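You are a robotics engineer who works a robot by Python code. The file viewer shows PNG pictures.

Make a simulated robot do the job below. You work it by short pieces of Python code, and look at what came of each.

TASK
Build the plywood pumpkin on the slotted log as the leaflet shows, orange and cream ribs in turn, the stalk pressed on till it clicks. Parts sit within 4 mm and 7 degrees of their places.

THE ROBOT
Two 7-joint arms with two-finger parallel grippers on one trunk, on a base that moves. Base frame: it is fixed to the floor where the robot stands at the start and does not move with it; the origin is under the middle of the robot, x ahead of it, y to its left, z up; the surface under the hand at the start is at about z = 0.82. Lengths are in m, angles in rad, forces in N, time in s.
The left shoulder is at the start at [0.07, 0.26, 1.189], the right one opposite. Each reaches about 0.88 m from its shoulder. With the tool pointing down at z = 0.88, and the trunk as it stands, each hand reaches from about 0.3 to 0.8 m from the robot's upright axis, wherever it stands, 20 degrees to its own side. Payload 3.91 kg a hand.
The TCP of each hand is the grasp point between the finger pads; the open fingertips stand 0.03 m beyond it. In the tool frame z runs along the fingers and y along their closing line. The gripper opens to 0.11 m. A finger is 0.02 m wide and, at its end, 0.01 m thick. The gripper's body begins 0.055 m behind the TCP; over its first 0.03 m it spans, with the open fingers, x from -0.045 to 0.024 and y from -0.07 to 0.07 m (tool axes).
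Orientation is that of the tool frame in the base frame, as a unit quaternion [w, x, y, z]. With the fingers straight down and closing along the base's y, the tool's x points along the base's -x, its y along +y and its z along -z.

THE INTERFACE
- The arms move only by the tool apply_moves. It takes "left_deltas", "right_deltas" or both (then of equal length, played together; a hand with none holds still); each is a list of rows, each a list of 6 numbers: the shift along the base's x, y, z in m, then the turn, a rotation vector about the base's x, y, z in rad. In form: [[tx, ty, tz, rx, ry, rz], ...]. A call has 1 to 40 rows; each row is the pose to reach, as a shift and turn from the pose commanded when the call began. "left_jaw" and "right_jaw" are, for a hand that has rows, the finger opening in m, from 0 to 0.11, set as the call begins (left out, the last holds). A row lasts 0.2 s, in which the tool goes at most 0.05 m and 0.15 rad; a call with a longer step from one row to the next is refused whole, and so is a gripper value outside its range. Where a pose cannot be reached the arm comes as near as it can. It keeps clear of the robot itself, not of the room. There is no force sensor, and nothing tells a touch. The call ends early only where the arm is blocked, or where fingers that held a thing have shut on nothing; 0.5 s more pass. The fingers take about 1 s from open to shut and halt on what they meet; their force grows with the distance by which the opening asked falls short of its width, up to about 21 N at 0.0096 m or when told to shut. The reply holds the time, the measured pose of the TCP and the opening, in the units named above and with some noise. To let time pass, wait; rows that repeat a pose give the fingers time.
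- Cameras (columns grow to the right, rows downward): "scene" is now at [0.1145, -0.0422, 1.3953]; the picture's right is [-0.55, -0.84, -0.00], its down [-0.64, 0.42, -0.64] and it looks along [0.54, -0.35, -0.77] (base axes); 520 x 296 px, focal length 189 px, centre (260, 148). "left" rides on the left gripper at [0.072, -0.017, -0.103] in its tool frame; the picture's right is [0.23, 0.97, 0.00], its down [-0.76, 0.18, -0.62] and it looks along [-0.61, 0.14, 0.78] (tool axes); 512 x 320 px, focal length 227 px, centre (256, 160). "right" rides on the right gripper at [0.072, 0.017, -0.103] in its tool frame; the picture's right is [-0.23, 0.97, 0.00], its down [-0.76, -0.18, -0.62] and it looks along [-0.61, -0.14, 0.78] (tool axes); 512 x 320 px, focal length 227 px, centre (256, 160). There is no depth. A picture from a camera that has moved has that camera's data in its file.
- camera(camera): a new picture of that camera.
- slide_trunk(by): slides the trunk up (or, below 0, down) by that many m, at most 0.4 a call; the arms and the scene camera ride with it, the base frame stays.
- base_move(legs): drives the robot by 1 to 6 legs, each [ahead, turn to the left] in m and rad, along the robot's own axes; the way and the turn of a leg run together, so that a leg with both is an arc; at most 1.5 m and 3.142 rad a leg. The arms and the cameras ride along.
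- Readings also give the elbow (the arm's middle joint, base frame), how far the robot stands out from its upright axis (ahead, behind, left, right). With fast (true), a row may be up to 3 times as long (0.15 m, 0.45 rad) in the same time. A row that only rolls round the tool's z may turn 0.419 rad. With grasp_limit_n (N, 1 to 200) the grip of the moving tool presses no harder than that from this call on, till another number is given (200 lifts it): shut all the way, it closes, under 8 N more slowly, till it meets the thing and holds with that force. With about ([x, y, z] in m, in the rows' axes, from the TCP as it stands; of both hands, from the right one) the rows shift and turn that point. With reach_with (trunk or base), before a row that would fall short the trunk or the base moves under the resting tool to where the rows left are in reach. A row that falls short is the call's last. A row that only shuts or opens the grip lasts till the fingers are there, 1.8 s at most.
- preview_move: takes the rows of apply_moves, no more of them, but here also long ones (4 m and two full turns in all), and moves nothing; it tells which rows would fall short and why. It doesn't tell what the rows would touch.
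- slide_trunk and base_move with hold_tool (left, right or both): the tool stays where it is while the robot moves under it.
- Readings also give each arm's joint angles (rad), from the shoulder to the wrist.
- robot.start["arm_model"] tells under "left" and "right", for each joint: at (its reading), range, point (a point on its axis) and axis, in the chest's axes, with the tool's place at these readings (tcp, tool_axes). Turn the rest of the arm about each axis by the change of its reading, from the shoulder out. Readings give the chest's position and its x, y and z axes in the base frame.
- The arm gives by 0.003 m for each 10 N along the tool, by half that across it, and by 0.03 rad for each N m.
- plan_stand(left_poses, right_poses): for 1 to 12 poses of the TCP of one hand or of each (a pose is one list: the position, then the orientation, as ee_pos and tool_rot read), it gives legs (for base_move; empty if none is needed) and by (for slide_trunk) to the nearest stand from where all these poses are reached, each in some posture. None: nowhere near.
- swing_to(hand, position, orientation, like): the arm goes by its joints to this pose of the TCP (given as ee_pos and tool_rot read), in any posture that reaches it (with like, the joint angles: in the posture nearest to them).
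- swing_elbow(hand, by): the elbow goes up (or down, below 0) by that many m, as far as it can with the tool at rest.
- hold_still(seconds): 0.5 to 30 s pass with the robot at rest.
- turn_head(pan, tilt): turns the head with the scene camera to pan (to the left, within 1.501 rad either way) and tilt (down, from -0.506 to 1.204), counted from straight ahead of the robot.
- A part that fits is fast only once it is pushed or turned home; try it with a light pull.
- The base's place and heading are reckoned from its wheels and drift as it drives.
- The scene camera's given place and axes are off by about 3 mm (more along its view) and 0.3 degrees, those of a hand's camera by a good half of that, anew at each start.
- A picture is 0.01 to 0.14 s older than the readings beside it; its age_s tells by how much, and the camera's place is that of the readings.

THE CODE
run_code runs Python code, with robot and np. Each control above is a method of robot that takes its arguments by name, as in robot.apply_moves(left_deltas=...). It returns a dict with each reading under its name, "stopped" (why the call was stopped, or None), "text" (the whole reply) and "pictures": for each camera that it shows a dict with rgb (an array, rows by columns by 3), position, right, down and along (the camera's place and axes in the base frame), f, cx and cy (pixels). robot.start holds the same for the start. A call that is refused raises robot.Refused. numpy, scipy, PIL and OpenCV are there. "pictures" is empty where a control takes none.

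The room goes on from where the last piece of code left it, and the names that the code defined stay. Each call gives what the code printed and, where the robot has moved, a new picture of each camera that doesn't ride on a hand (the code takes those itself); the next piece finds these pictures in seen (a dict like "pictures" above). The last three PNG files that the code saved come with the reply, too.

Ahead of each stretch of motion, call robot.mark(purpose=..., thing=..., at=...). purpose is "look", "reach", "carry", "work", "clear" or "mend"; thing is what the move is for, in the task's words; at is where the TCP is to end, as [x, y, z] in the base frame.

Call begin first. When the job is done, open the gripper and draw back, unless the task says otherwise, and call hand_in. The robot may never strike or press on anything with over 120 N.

Request:
begin()

```text
The code runs in /workdir/runs/start0.
clock: 0.0
left_ee_pos: [0.549, -0.0362, 1.1329]
left_tool_rot: [0.0, 0.0, 1.0, 0.0]
left_gripper_width: 0.1098
left_joint angles: [2.152, -0.234, -1.936, 1.03, -1.459, 0.737, 2.768]
left_elbow: [0.3768, 0.1435, 1.3782]
right_ee_pos: [0.3823, -0.4413, 1.1608]
right_tool_rot: [0.0, -0.001, 1.0, -0.001]
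right_gripper_width: 0.1098
right_joint angles: [-0.119, 2.471, 0.161, 2.1, -0.995, 0.723, 2.457]
right_elbow: [0.1362, -0.4906, 1.4817]
trunk travel left (down, up): [-0.699, 0.241]
robot x, y, heading: [-0.0008, -0.002, 0.004]
stands out: [0.601, 0.284, 0.328, 0.572]
chest position: [0.0001, -0.0001, 1.1891]
chest axes: [[1.0, 0.0, -0.0002], [0.0, 1.0, 0.0002], [0.0002, -0.0002, 1.0]]
head pan, tilt: [-0.578, 0.878]
at 0 s; pictures: scene
```

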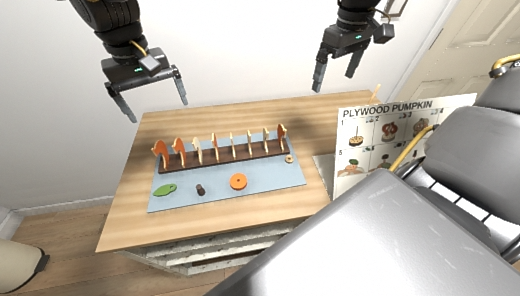

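```python
from PIL import Image
import json
print({k:v for k,v in robot.start.items() if k not in('pictures',)})
P={}
for c in ['scene','left','right']:
    r=robot.camera(camera=c)
    p=r['pictures'][c];P[c]=p
    print(c,{k:v for k,v in p.items() if k!='rgb'})
    im=Image.fromarray(p['rgb']);im.resize((im.width*3,im.height*3),Image.LANCZOS).save(f'{c}.png')
```

```text
{'stopped': None, 'text': 'clock: 0.0\nleft_ee_pos: [0.549, -0.0362, 1.1329]\nleft_tool_rot: [0.0, 0.0, 1.0, 0.0]\nleft_gripper_width: 0.1098\nleft_joint angles: [2.152, -0.234, -1.936, 1.03, -1.459, 0.737, 2.768]\nleft_elbow: [0.3768, 0.1435, 1.3782]\nright_ee_pos: [0.3823, -0.4413, 1.1608]\nright_tool_rot: [0.0, -0.001, 1.0, -0.001]\nright_gripper_width: 0.1098\nright_joint angles: [-0.119, 2.471, 0.161, 2.1, -0.995, 0.723, 2.457]\nright_elbow: [0.1362, -0.4906, 1.4817]\ntrunk travel left (down, up): [-0.699, 0.241]\nrobot x, y, heading: [-0.0008, -0.002, 0.004]\nstands out: [0.601, 0.284, 0.328, 0.572]\nchest position: [0.0001, -0.0001, 1.1891]\nchest axes: [[1.0, 0.0, -0.0002], [0.0, 1.0, 0.0002], [0.0002, -0.0002, 1.0]]\nhead pan, tilt: [-0.578, 0.878]', 'clock': 0.0, 'left_ee_pos': [0.549, -0.0362, 1.1329], 'left_tool_rot': [0.0, 0.0, 1.0, 0.0], 'left_gripper_width': 0.1098, 'left_joint angles': [2.152, -0.234, -1.936, 1.03, -1.459, 0.737, 2.768], 'left_elbow': [0.3768, 0.1435, 1.3782], 'right_ee_pos': [0.3823, -0.4413, 1.1608], 'right_tool_rot': [0.0, -0.001, 1.0, -0.001], 'right_gripper_width': 0.1098, 'right_joint angles': [-0.119, 2.471, 0.161, 2.1, -0.995, 0.723, 2.457], 'right_elbow': [0.1362, -0.4906, 1.4817], 'trunk travel left (down, up)': [-0.699, 0.241], 'robot x, y, heading': [-0.0008, -0.002, 0.004], 'stands out': [0.601, 0.284, 0.328, 0.572], 'chest position': [0.0001, -0.0001, 1.1891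], 'chest axes': [[1.0, 0.0, -0.0002], [0.0, 1.0, 0.0002], [0.0002, -0.0002, 1.0]], 'head pan, tilt': [-0.578, 0.878], 'arm_model': {'left': {'at': [2.15129, -0.233, -1.93505, 1.02974, -1.45997, 0.73653, 2.76809], 'range': [[-1.15192, 2.96706], [-0.40143, 2.56563], [-2.56563, 2.56563], [0.03491, 2.51327], [-1.46608, 1.46608], [-2.00713, 2.00713], [-3.00197, 3.00197]], 'point': [[0.0698, 0.1881, 0.0], [0.0698, 0.2604, 0.0], [0.1622, 0.2342, 0.0606], [0.3781, 0.1449, 0.1891], [0.4997, -0.0552, 0.191], [0.5482, -0.0362, 0.1336], [0.5482, -0.0362, 0.0786]], 'axis': [[0.0, -1.0, 0.0002], [-0.5486, 0.0002, 0.8361], [-0.8135, 0.2309, -0.5338], [0.5814, 0.3464, -0.7362], [-0.6896, -0.2704, -0.6718], [-0.3648, 0.9311, -0.0003], [-0.0001, 0.0003, 1.0]], 'slides': [False, False, False, False, False, False, False], 'tcp': [0.5482, -0.0363, -0.0564], 'tool_axes': [[-1.0, 0.0, -0.0001], [0.0, 1.0, -0.0003], [0.0001, -0.0003, -1.0]]}, 'right': {'at': [-0.11921, 2.47069, 0.1604, 2.09981, -0.99397, 0.72326, 2.45795], 'range': [[-1.15192, 2.96706], [-0.40143, 2.56563], [-2.56563, 2.56563], [0.03491, 2.51327], [-1.46608, 1.46608], [-2.00713, 2.00713], [-3.00197, 3.00197]], 'point': [[0.0698, -0.1875, 0.0001], [0.0698, -0.2599, 0.0001], [0.0804, -0.3304, 0.0884], [0.1358, -0.4912, 0.2939], [0.3416, -0.408, 0.2196], [0.3814, -0.4405, 0.1615], [0.3815, -0.4405, 0.1065]], 'axis': [[0.0, -1.0, 0.0002], [-0.9929, 0.0, 0.1188], [0.093, -0.6216, 0.7778], [-0.0856, 0.7733, 0.6282], [0.5809, -0.4735, 0.6621], [0.6318, 0.7751, 0.0], [0.0003, -0.0002, -1.0]], 'slides': [False, False, False, False, False, False, False], 'tcp': [0.3815, -0.4405, -0.0285], 'tool_axes': [[-1.0, 0.0003, -0.0003], [0.0003, 1.0, -0.0002], [0.0003, -0.0002, -1.0]]}}}
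scene {'position': array([ 0.1145, -0.0422,  1.3953]), 'right': array([-5.460e-01, -8.378e-01, -1.000e-04]), 'down': array([-0.6444,  0.4201, -0.639 ]), 'along': array([ 0.5354, -0.3488, -0.7692]), 'f': 188.7, 'cx': 260.0, 'cy': 148.0, 'age_s': 0.042}
left {'position': array([ 0.4756, -0.0542,  1.2364]), 'right': array([-2.285e-01,  9.735e-01,  3.000e-04]), 'down': array([0.7613, 0.1785, 0.6234]), 'along': array([ 0.6069,  0.1427, -0.7819]), 'f': 226.6, 'cx': 256.0, 'cy': 160.0, 'age_s': 0.026}
right {'position': array([ 0.3093, -0.4248,  1.2632]), 'right': array([0.2276, 0.9738, 0.002 ]), 'down': array([ 0.7617, -0.1794,  0.6225]), 'along': array([ 0.6066, -0.1401, -0.7826]), 'f': 226.6, 'cx': 256.0, 'cy': 160.0, 'age_s': 0.045}
at 0 s; pictures: scene.png, left.png, right.png
```

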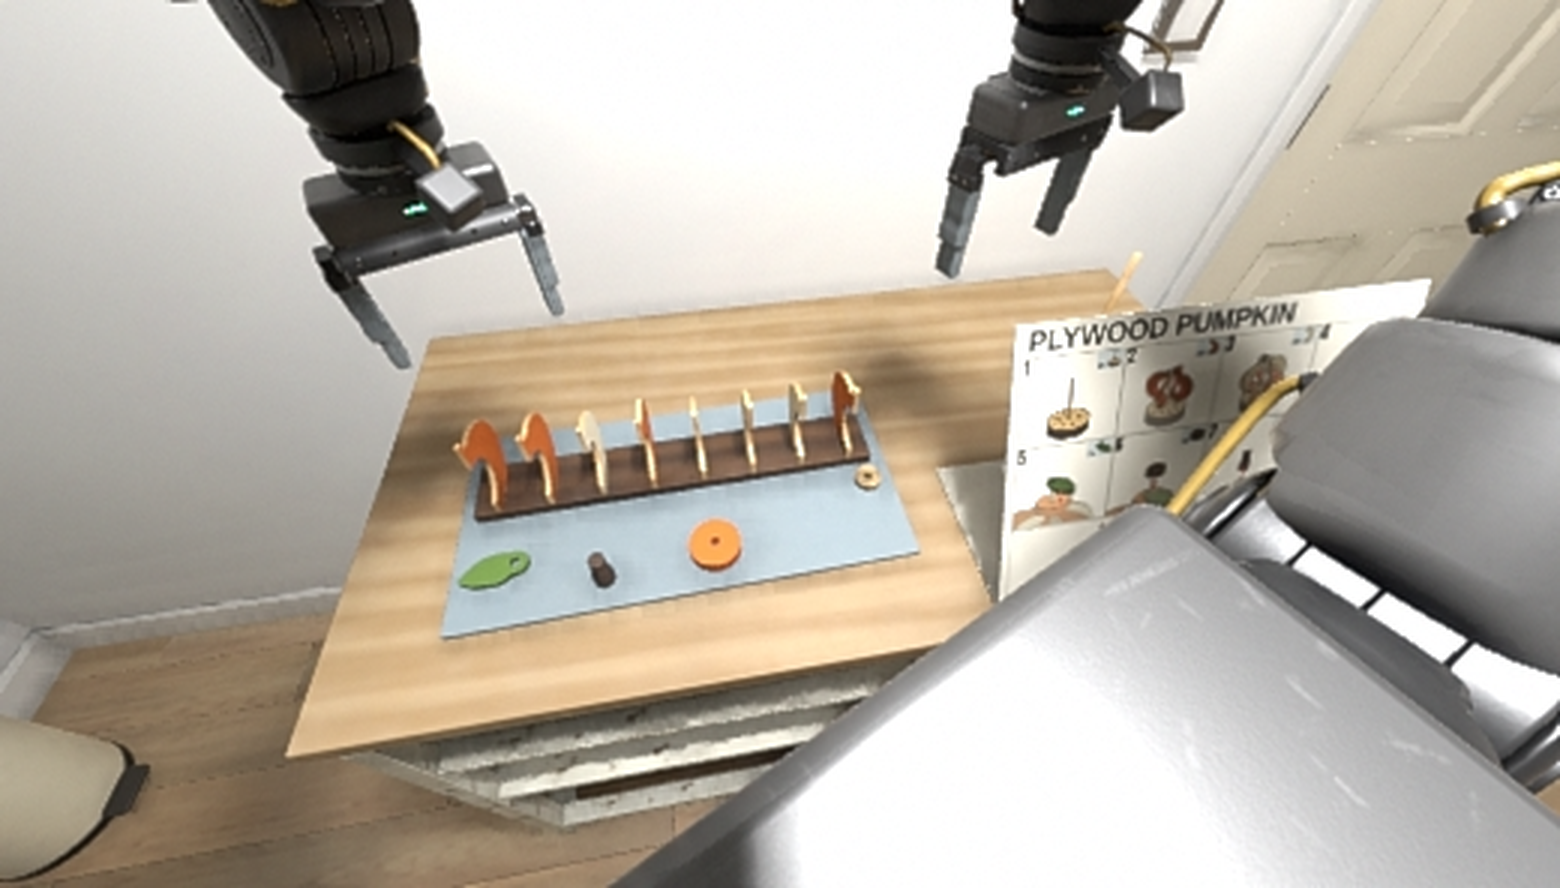

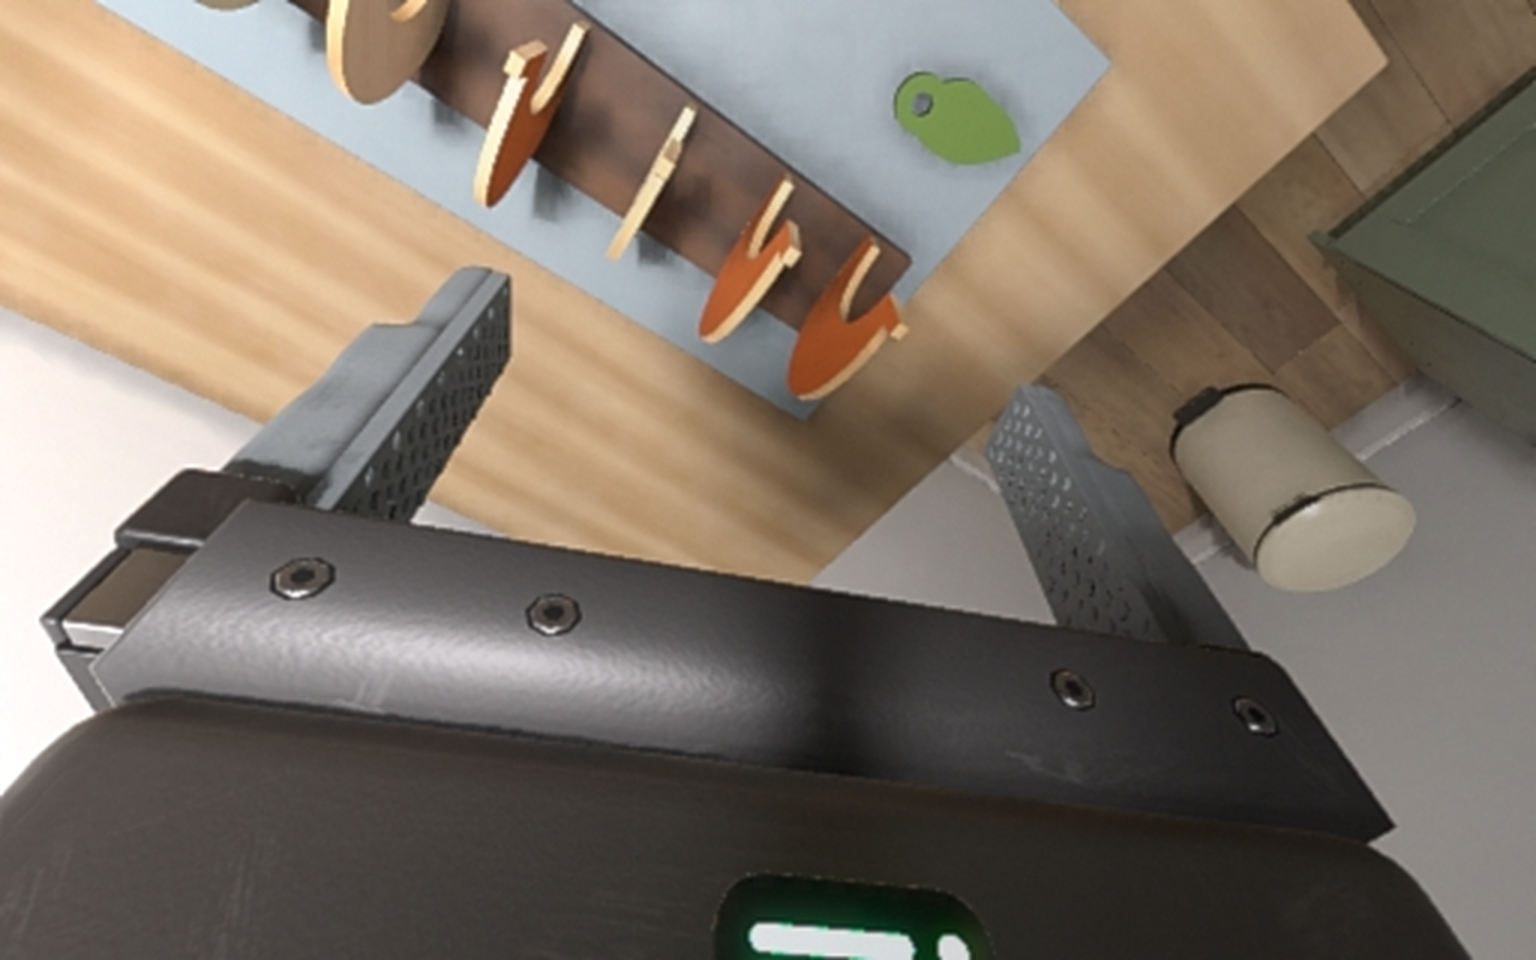

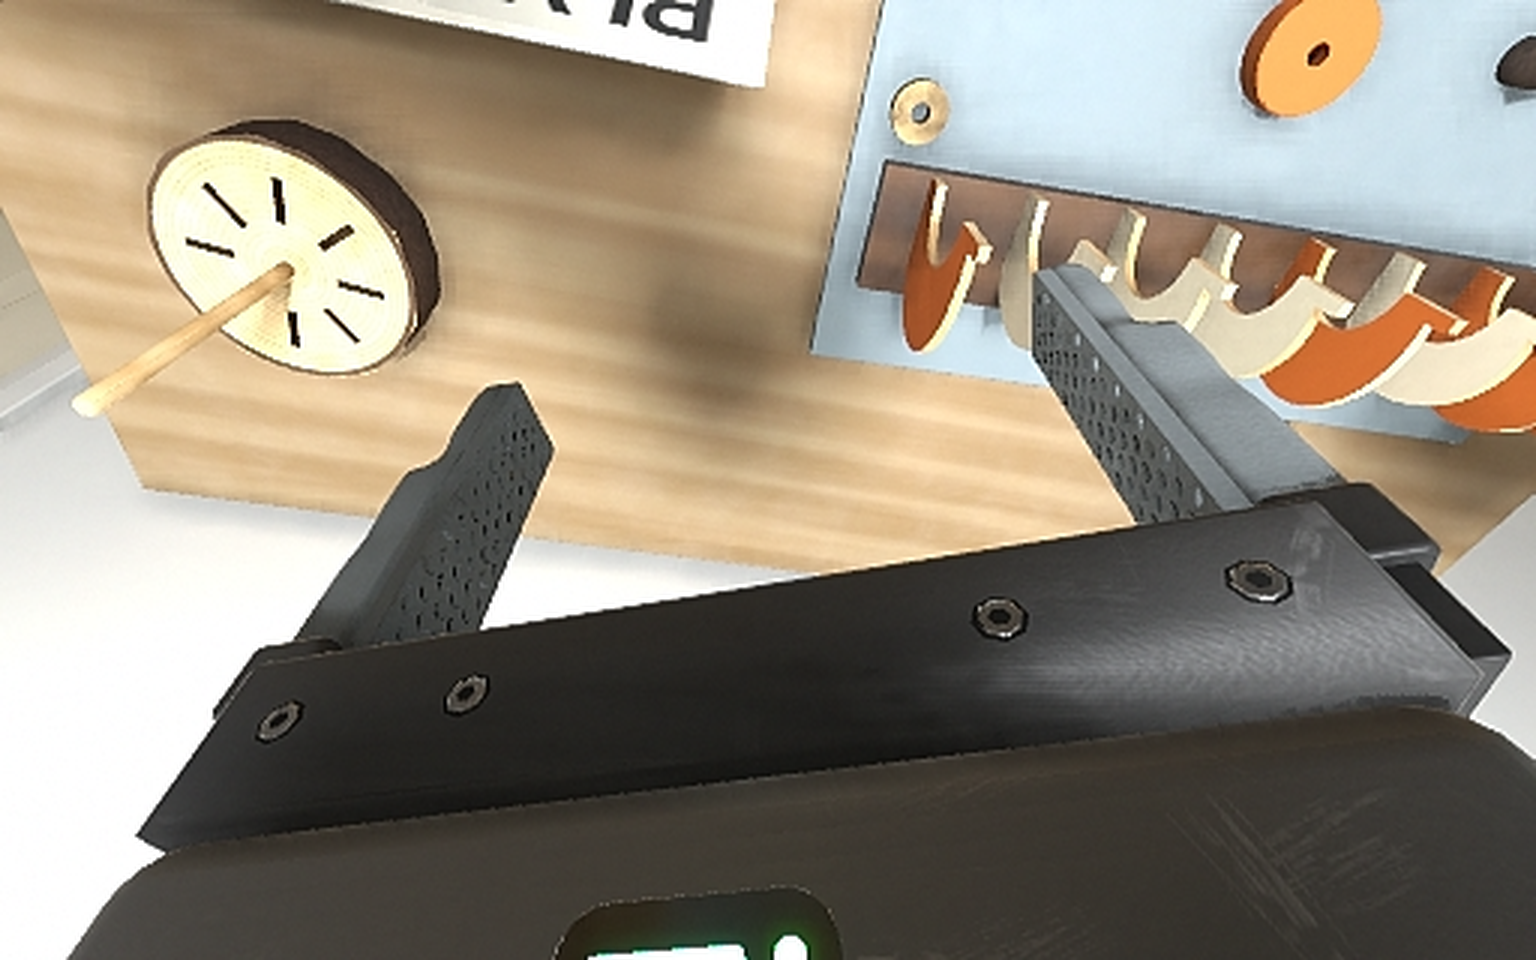

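```python
def ray(p,u,v):
    d=np.array(p['along'])+np.array(p['right'])*(u-p['cx'])/p['f']+np.array(p['down'])*(v-p['cy'])/p['f']
    return np.array(p['position']),d/np.linalg.norm(d)
def onz(p,u,v,z):
    o,d=ray(p,u,v);return o+d*(z-o[2])/d[2]
def proj(p,X):
    X=np.asarray(X,float)-p['position']
    z=X@p['along'];return np.stack([p['cx']+p['f']*(X@p['right'])/z,p['cy']+p['f']*(X@p['down'])/z],-1)
def tri(obs):
    A=np.zeros((3,3));b=np.zeros(3)
    for p,u,v in obs:
        o,d=ray(p,u,v);M=np.eye(3)-np.outer(d,d);A+=M;b+=M@o
    X=np.linalg.solve(A,b)
    return X,[np.round(proj(p,X)-[u,v],2) for p,u,v in obs]
def crop(p,box,s,name):
    im=Image.fromarray(p['rgb']).crop(box);im.resize((im.width*s,im.height*s),Image.BICUBIC).save(name)
np.set_printoptions(precision=4,suppress=True,linewidth=150)
P0=dict(P)
S=P['scene'];L=P['left'];R=P['right']
for n,(u,v) in dict(tFL=(288,755),tBL=(432,338),tBR=(1108,269),tF2=(930,648),matFL=(443,637),matFR=(918,551),washer=(867,477),disc=(714,543),stalk=(603,578),leaf=(495,570),rackFL=(476,521),rackFR=(869,459)).items():
    print(n,onz(S,u/3,v/3,0.82))
print('washer',tri([(S,867/3,476/3),(R,920/3,112/3)]))
print('disc',tri([(S,714/3,541/3),(R,1318/3,54/3)]))
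print('rod top',tri([(S,1137/3,256/3),(R,85/3,405/3)]))
print('leaf hole',tri([(S,514/3,563/3),(L,922/3,103/3)]))
print('mat FL',tri([(S,443/3,637/3),(L,1110/3,65/3)]))
print('table FL',tri([(S,288/3,755/3),(L,1387/3,63/3)]))
print('leaflet corner',tri([(S,1016/3,325/3),(R,765/3,86/3)]))
print('log c',onz(R,287/3,270/3,0.85))
crop(S,(325,80,490,200),8,'a.png')
```

```text
tFL [0.4514 0.2712 0.82  ]
tBL [0.9929 0.0354 0.82  ]
tBR [ 0.5354 -1.0123  0.82  ]
tF2 [ 0.2057 -0.2836  0.82  ]
matFL [0.488  0.1287 0.82  ]
matFR [ 0.2958 -0.3484  0.82  ]
washer [ 0.4098 -0.3654  0.82  ]
disc [ 0.4321 -0.1582  0.82  ]
stalk [ 0.4605 -0.0343  0.82  ]
leaf [0.5354 0.0629 0.82  ]
rackFL [0.6124 0.0641 0.82  ]
rackFR [ 0.431  -0.3857  0.82  ]
washer (array([ 0.4032, -0.3579,  0.8351]), [array([0.01, 0.01]), array([0.05, 0.06])])
disc (array([ 0.4206, -0.1541,  0.8458]), [array([-0.1, -0.1]), array([-0.08, -0.26])])
rod top (array([ 0.3993, -0.7587,  1.0032]), [array([ 0.24, -0.06]), array([0.77, 0.18])])
leaf hole (array([0.5232, 0.0406, 0.8327]), [array([ 0.04, -0.01]), array([0.09, 0.06])])
mat FL (array([0.4848, 0.1286, 0.8262]), [array([-0.69,  0.09]), array([-0.98, -0.61])])
table FL (array([0.451 , 0.2715, 0.8221]), [array([-0.65,  0.04]), array([-0.74, -0.52])])
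leaflet corner (array([ 0.3348, -0.4316,  1.0808]), [array([-0.27, -0.13]), array([-0.62, -0.94])])
log c [ 0.3983 -0.7523  0.85  ]
at 0 s; pictures: a.png
```

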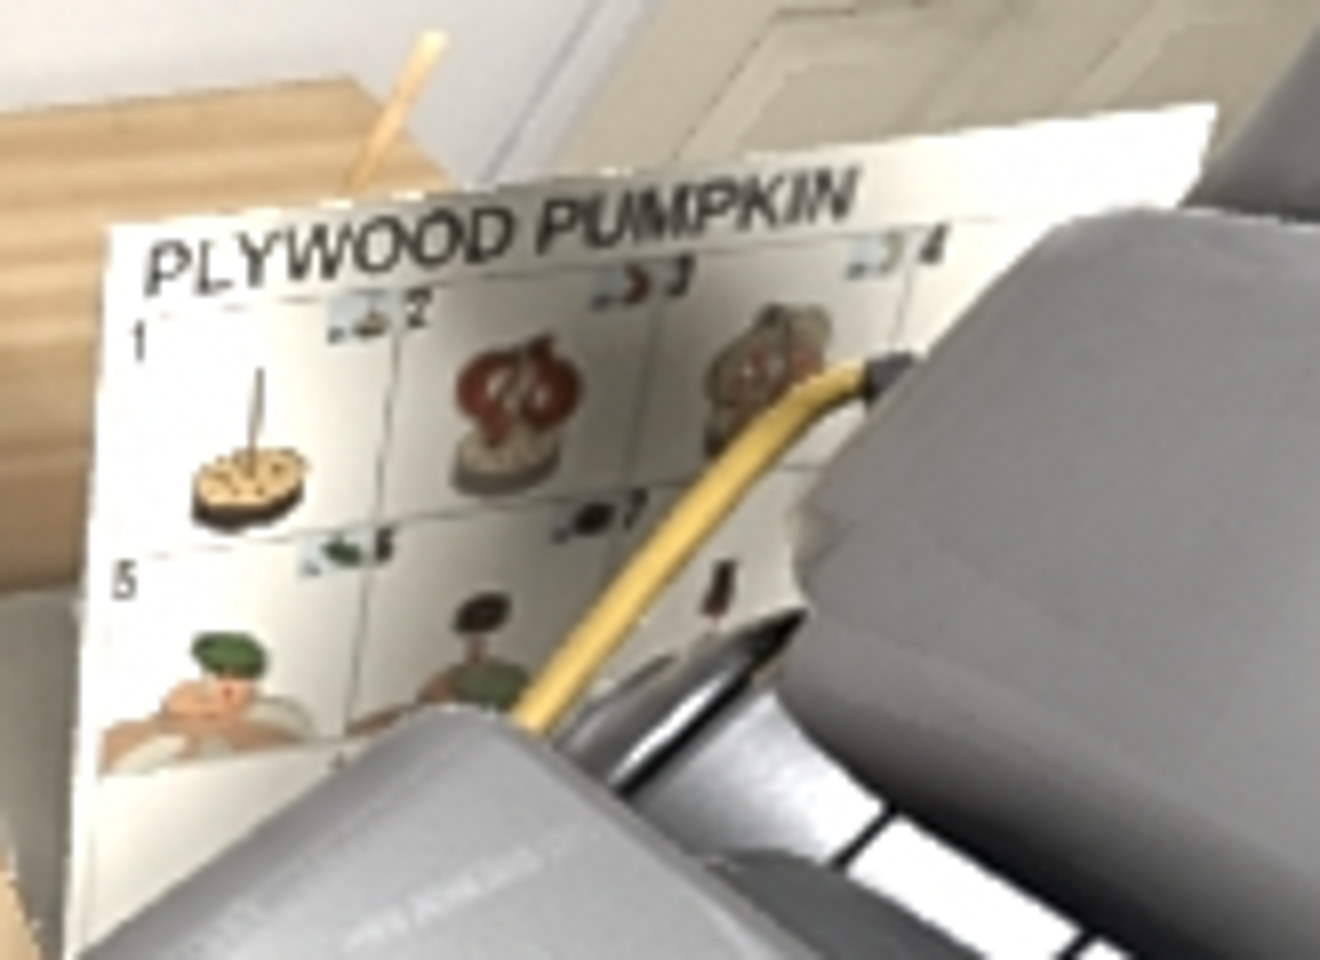

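```python
import cv2
def snap(c,n=6):
    ps=[robot.camera(camera=c) for i in range(n)]
    p=dict(ps[-1]['pictures'][c])
    p['avg']=np.mean([q['pictures'][c]['rgb'].astype(float) for q in ps],0)
    p['rgb']=np.clip(p['avg']+.5,0,255).astype(np.uint8)
    for k in ['position','right','down','along']:
        p[k]=np.mean([q['pictures'][c][k] for q in ps],0)
    p['all']=[{k:v for k,v in q.items() if k not in('pictures','text')} for q in ps]
    p['sd']=np.std([q['pictures'][c]['position'] for q in ps],0)
    return p
S=snap('scene');R=snap('right');L=snap('left')
S0,R0,L0=S,R,L
print(R['all'][0],R['all'][-1],R['sd'])
print('top right',onz(S,1430/3,281/3,1.081))
print('foot',onz(S,937/3,468/3,0.825),onz(S,1003/3,462/3,0.825),onz(S,995/3,600/3,0.825))
def rect(p,o,ex,ey,w,h,res):
    xs=np.arange(0,w,res);ys=np.arange(0,h,res)
    X=np.asarray(o)+xs[None,:,None]*np.asarray(ex)+ys[:,None,None]*np.asarray(ey)
    uv=proj(p,X).astype(np.float32)-0.5
    return cv2.remap(p['rgb'],uv[...,0],uv[...,1],cv2.INTER_CUBIC)
Image.fromarray(rect(R,[0.399+.09,-0.756+.09,0.848],[0,-1,0],[-1,0,0],.18,.18,.0002)).save('b.png')
crop(S,(325,80,490,210),8,'a.png')
crop(R,(270,40,512,160),6,'c.png')
```

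```text
{'stopped': None, 'taken': ''} {'stopped': None, 'taken': ''} [0. 0. 0.]
top right [ 0.165 -0.811  1.081]
foot [ 0.3699 -0.4456  0.825 ] [ 0.3311 -0.5229  0.825 ] [ 0.2053 -0.3747  0.825 ]
at 0 s; pictures: b.png, a.png, c.png
```

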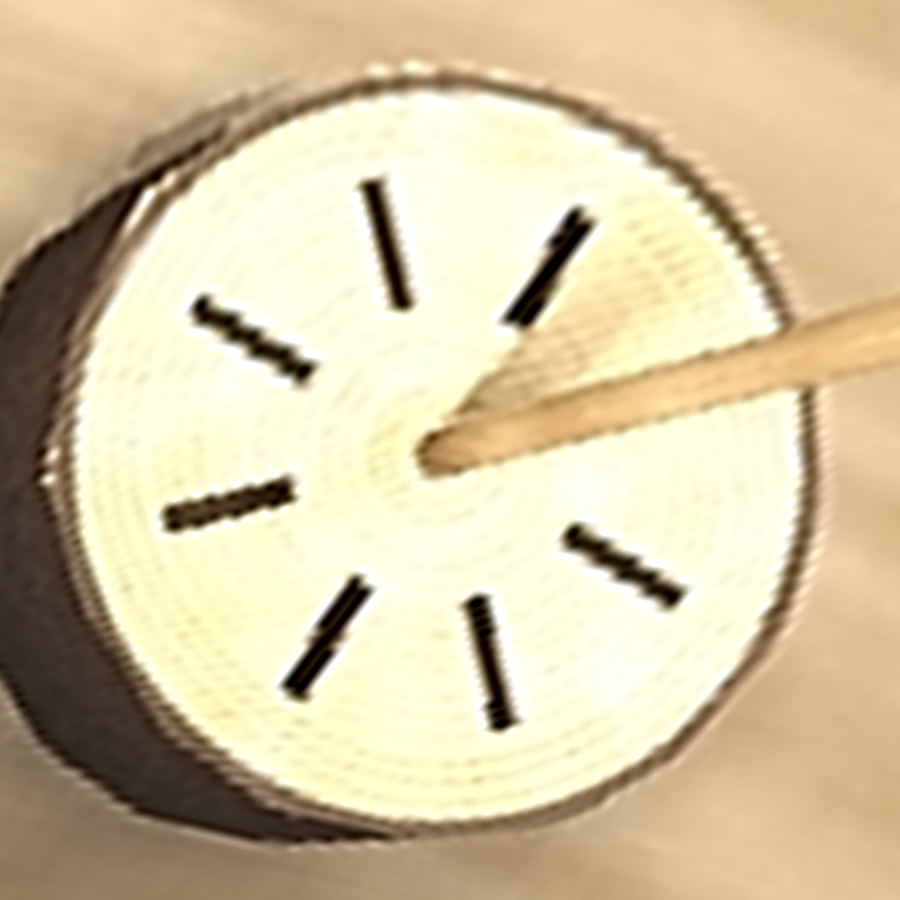

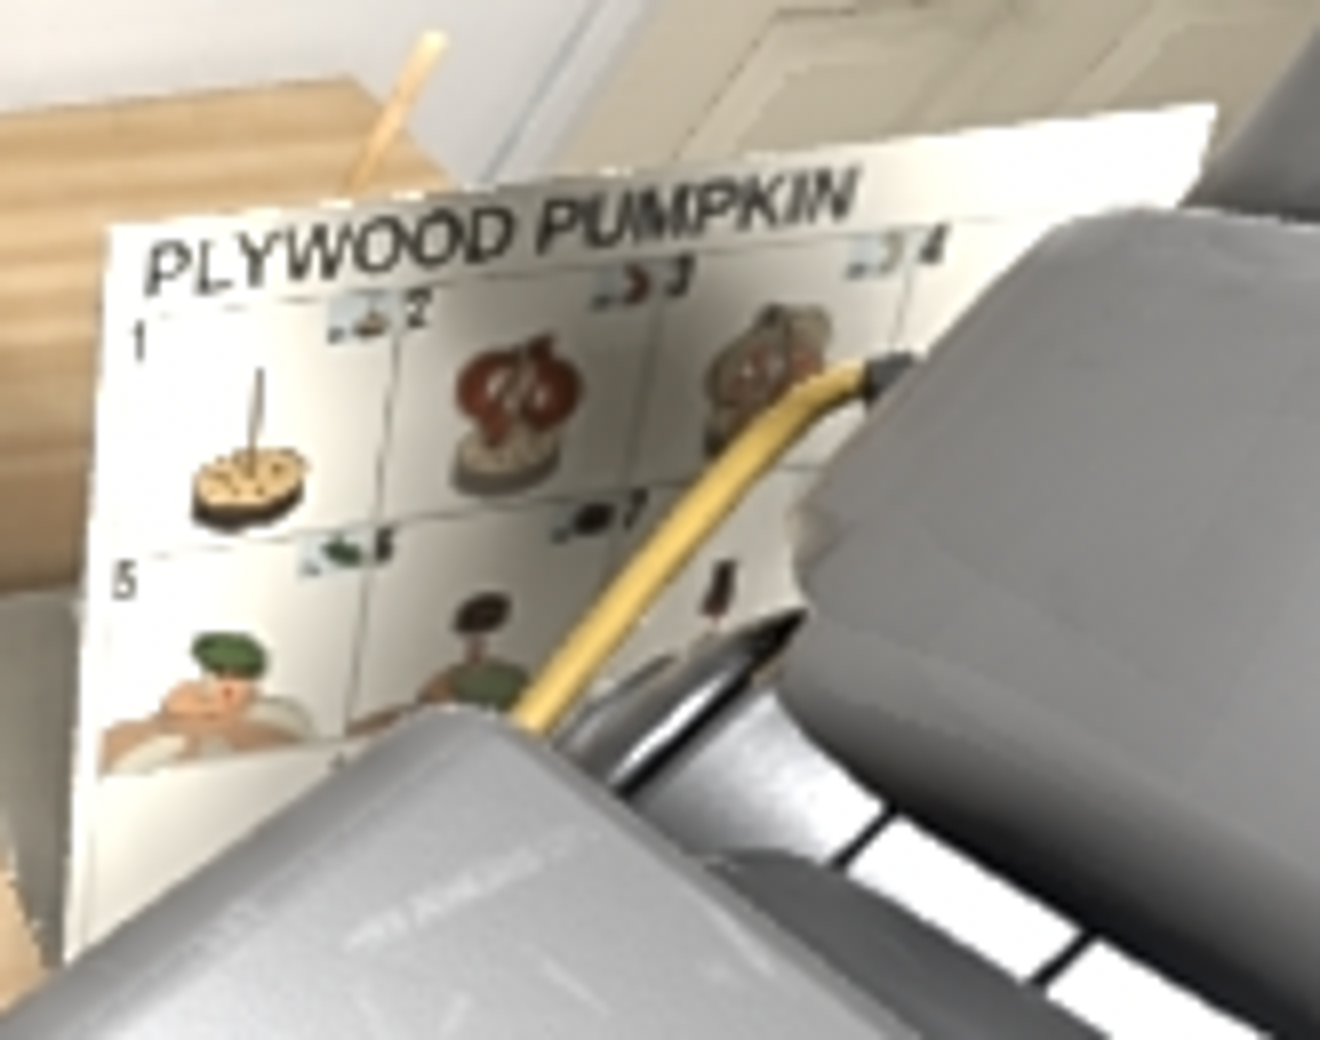

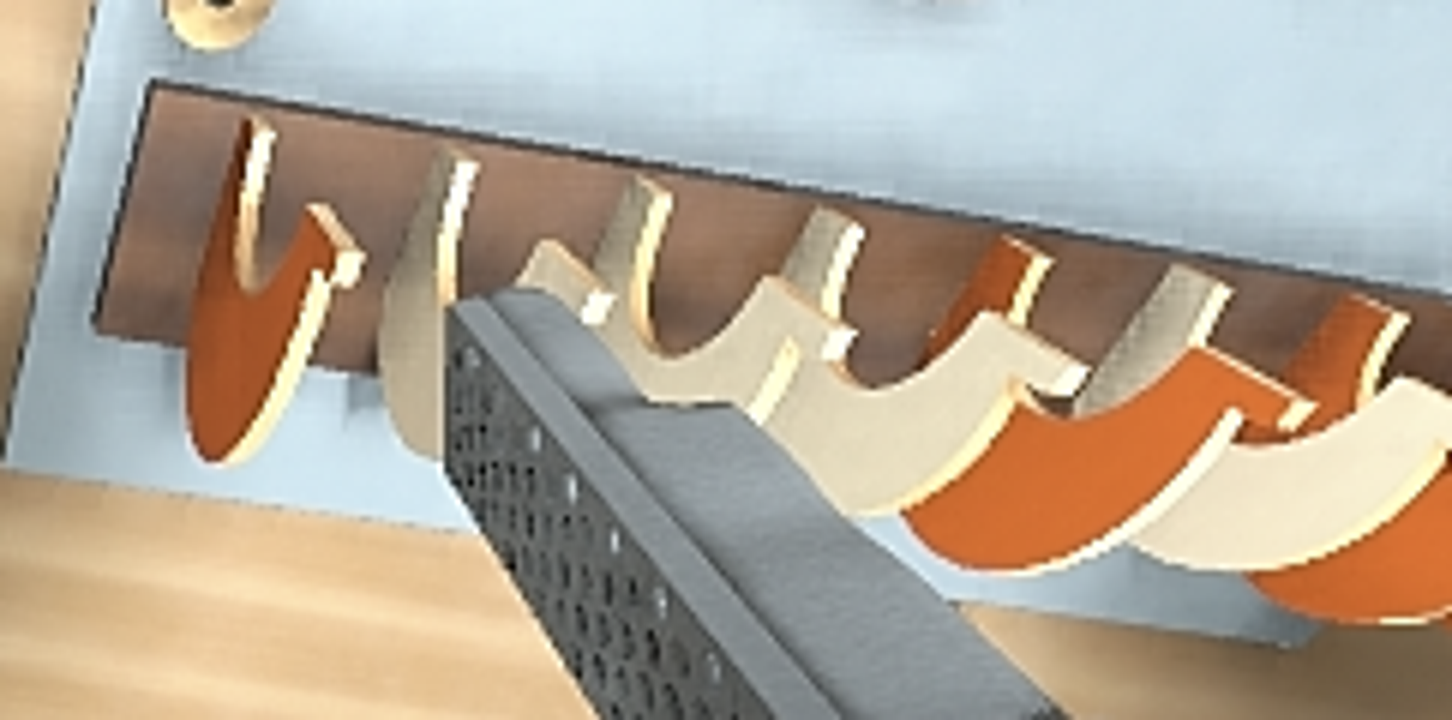

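```python
TL=np.array([0.3348,-0.4316,1.081]);TR=np.array([0.165,-0.811,1.081]);BL=np.array([0.2053,-0.3747,0.825])
ex=(TR-TL)/np.linalg.norm(TR-TL);ey=(BL-TL)/np.linalg.norm(BL-TL);print(ex@ey,np.linalg.norm(BL-TL))
Image.fromarray(rect(S,TL-.01*ex-.01*ey,ex,ey,.44,.32,.00035)).save('a.png')
from scipy.spatial.transform import Rotation as Rot
from scipy.optimize import least_squares
AM=robot.start['arm_model']
def fk(q,hand='right',chest=np.array([0,0,1.1891]),pts=False):
    m=AM[hand];Rm=np.eye(3);t=np.zeros(3);J=[]
    for i in range(7):
        a=np.array(m['axis'][i]);a/=np.linalg.norm(a);p=np.array(m['point'][i])
        J.append(Rm@p+t+chest)
        Ri=Rot.from_rotvec(a*(q[i]-m['at'][i])).as_matrix()
        t=Rm@(p-Ri@p)+t;Rm=Rm@Ri
    pos=Rm@np.array(m['tcp'])+t+chest;Rt=Rm@np.array(m['tool_axes']).T
    return (pos,Rt,J) if pts else (pos,Rt)
print(fk(robot.start['right_joint angles']))
# ribs: top tab, bottom tip
for n,o in dict(
 tab8=[(S,859,391),(R,984,254)],
 tab1=[(S,458,450),(L,900,331)],
 tab2=[(S,520,437),(L,791,256)],
 tab4=[(S,639,421),(L,516,62),(R,1348,308)],
 ).items():
    print(n,tri([(p,u/3,v/3) for p,u,v in o]))
crop(S,(145,115,305,215),10,'b.png')
crop(L,(100,0,350,145),6,'c.png')
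```

```text
0.0033004076861410008 0.2924788197459775
(array([ 0.3814, -0.4405,  1.1608]), array([[-1.    , -0.0006,  0.0005],
       [-0.0006,  1.    , -0.0012],
       [-0.0004, -0.0012, -1.    ]]))
tab8 (array([ 0.4388, -0.3547,  0.9565]), [array([-0.53, -0.54]), array([-0.73, -1.65])])
tab1 (array([0.599 , 0.0357, 0.9483]), [array([-0.69,  0.01]), array([-1.11, -0.7 ])])
tab2 (array([ 0.5747, -0.0226,  0.9546]), [array([-0.62,  0.14]), array([-1.3 , -0.53])])
tab4 (array([ 0.5415, -0.1448,  0.9204]), [array([2.89, 3.22]), array([-1.4 ,  4.66]), array([5.7 , 4.21])])
at 0 s; pictures: a.png, b.png, c.png
```

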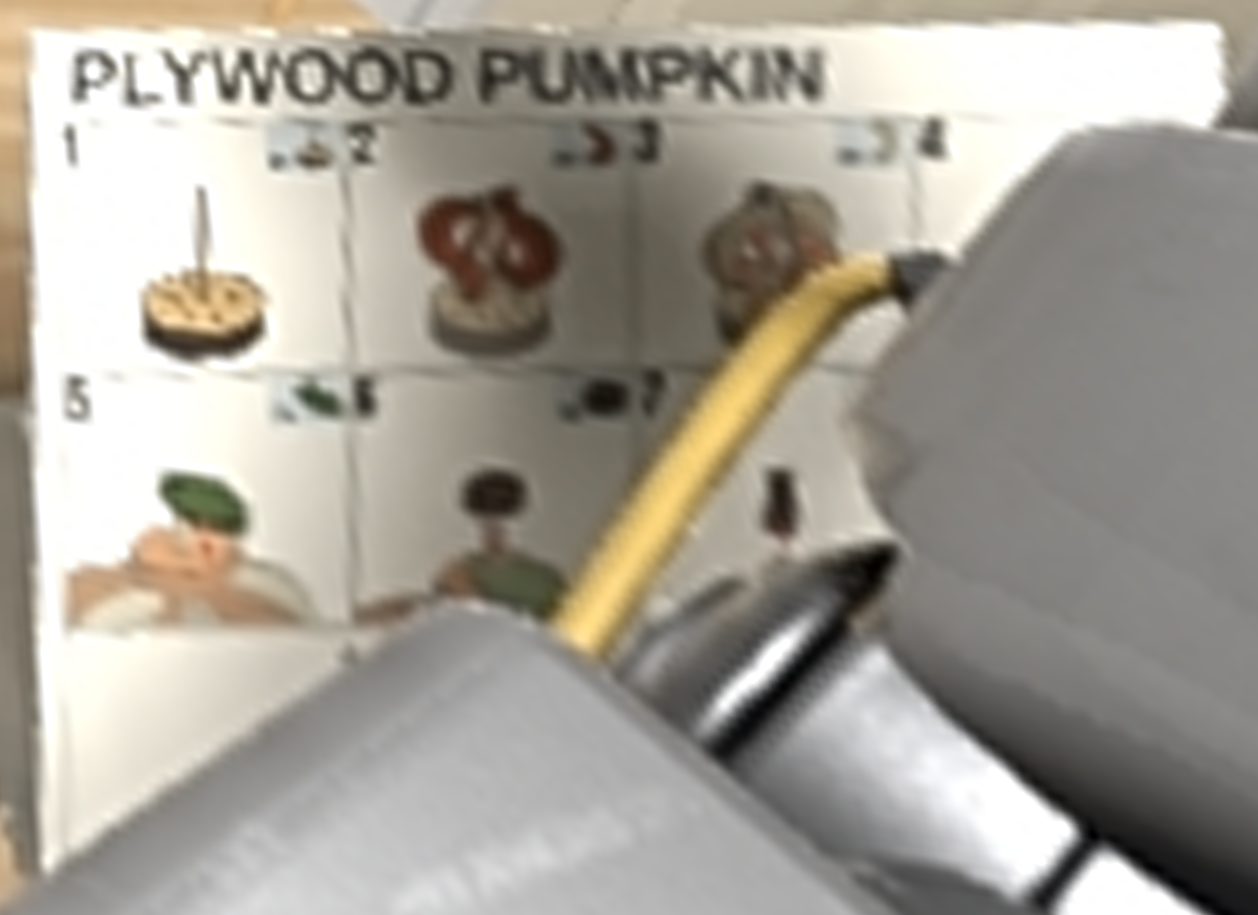

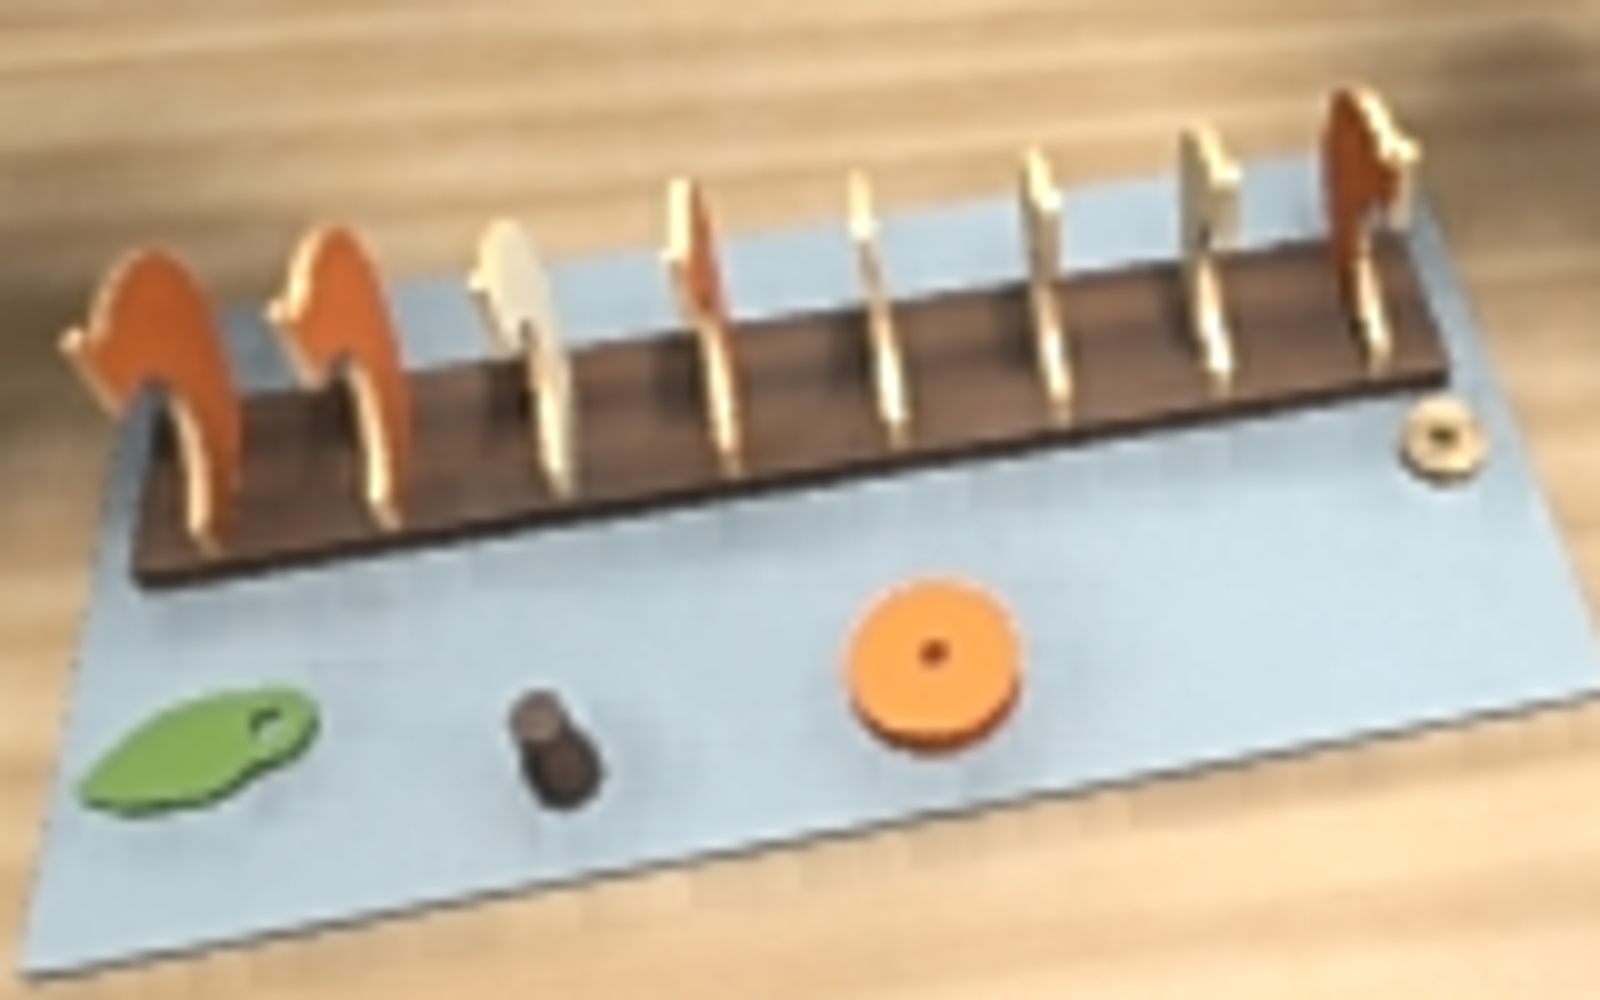

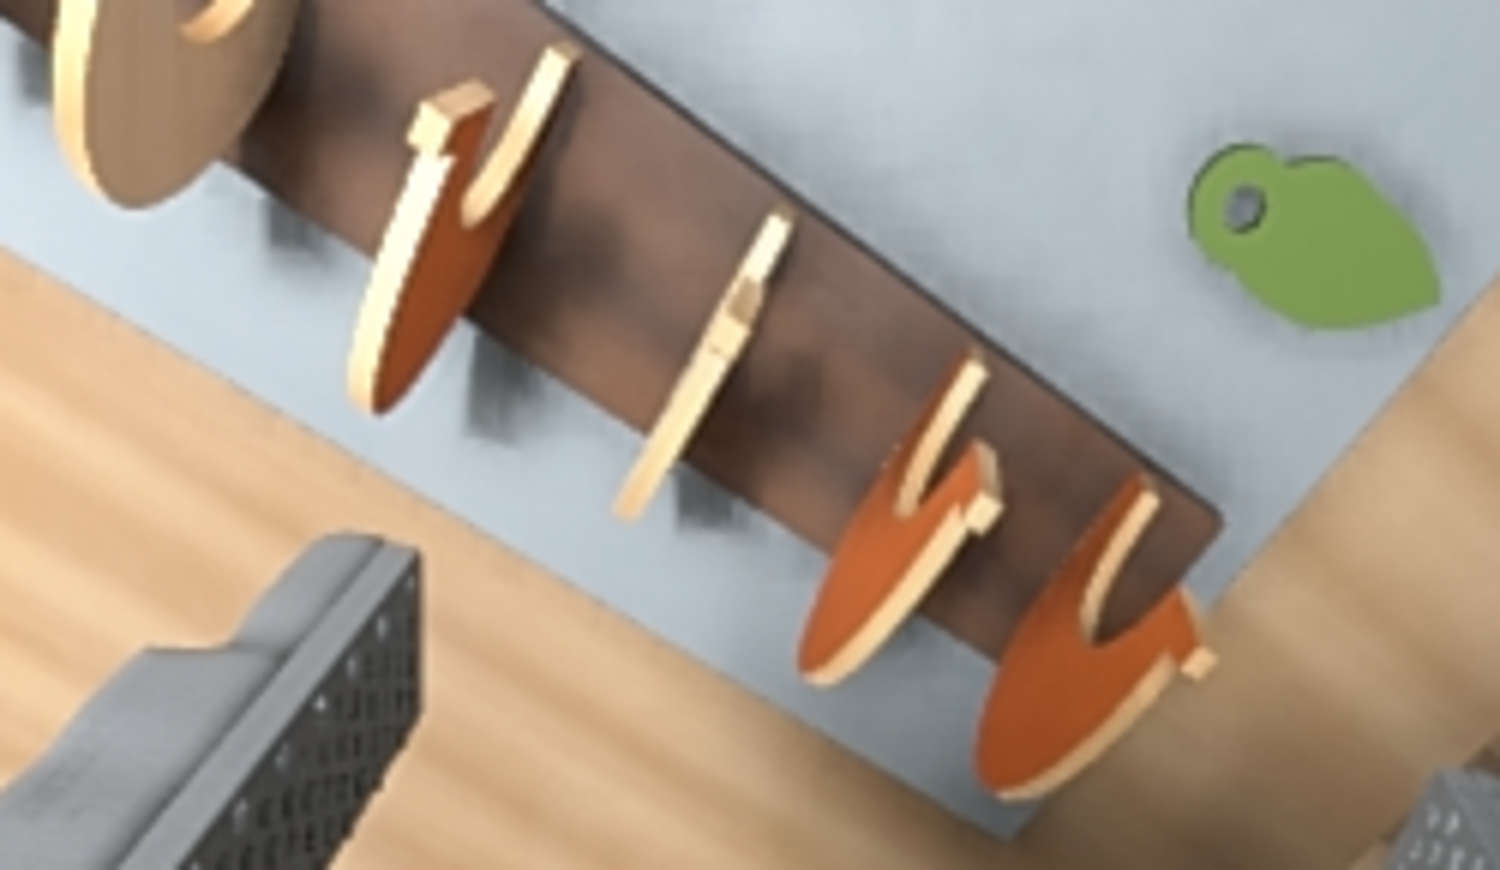

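```python
from PIL import ImageDraw
t1=np.array([0.598,0.0345,0]);t8=np.array([0.4388,-0.3547,0])
ea=(t8-t1)/np.linalg.norm(t8-t1);eb=np.array([-ea[1],ea[0],0]);ez=np.array([0,0,1.]);print(ea,eb)
def grid(img,res,step=.01):
    im=Image.fromarray(img);d=ImageDraw.Draw(im,'RGBA')
    for k in range(int(im.width*res/step)+1): d.line([(k*step/res,0),(k*step/res,im.height)],fill=(0,0,255,130 if k%5==0 else 50))
    for k in range(int(im.height*res/step)+1): d.line([(0,k*step/res),(im.width,k*step/res)],fill=(0,0,255,130 if k%5==0 else 50))
    return np.array(im)
ims=[]
for p,i,s in [(R,4,1),(R,5,1),(L,1,1),(S,1,1),(R,8,1),(L,2,1)]:
    o=t1+(t8-t1)*(i-1)/7+ea*.002*s-eb*.02+ez*.97
    ims.append(grid(rect(p,o,eb,-ez,.12,.16,.00025),.00025))
Image.fromarray(np.vstack([np.hstack(ims[:3]),np.hstack(ims[3:])])).save('a.png')
```

```text
[-0.3786 -0.9256  0.    ] [ 0.9256 -0.3786  0.    ]
at 0 s; pictures: a.png
```

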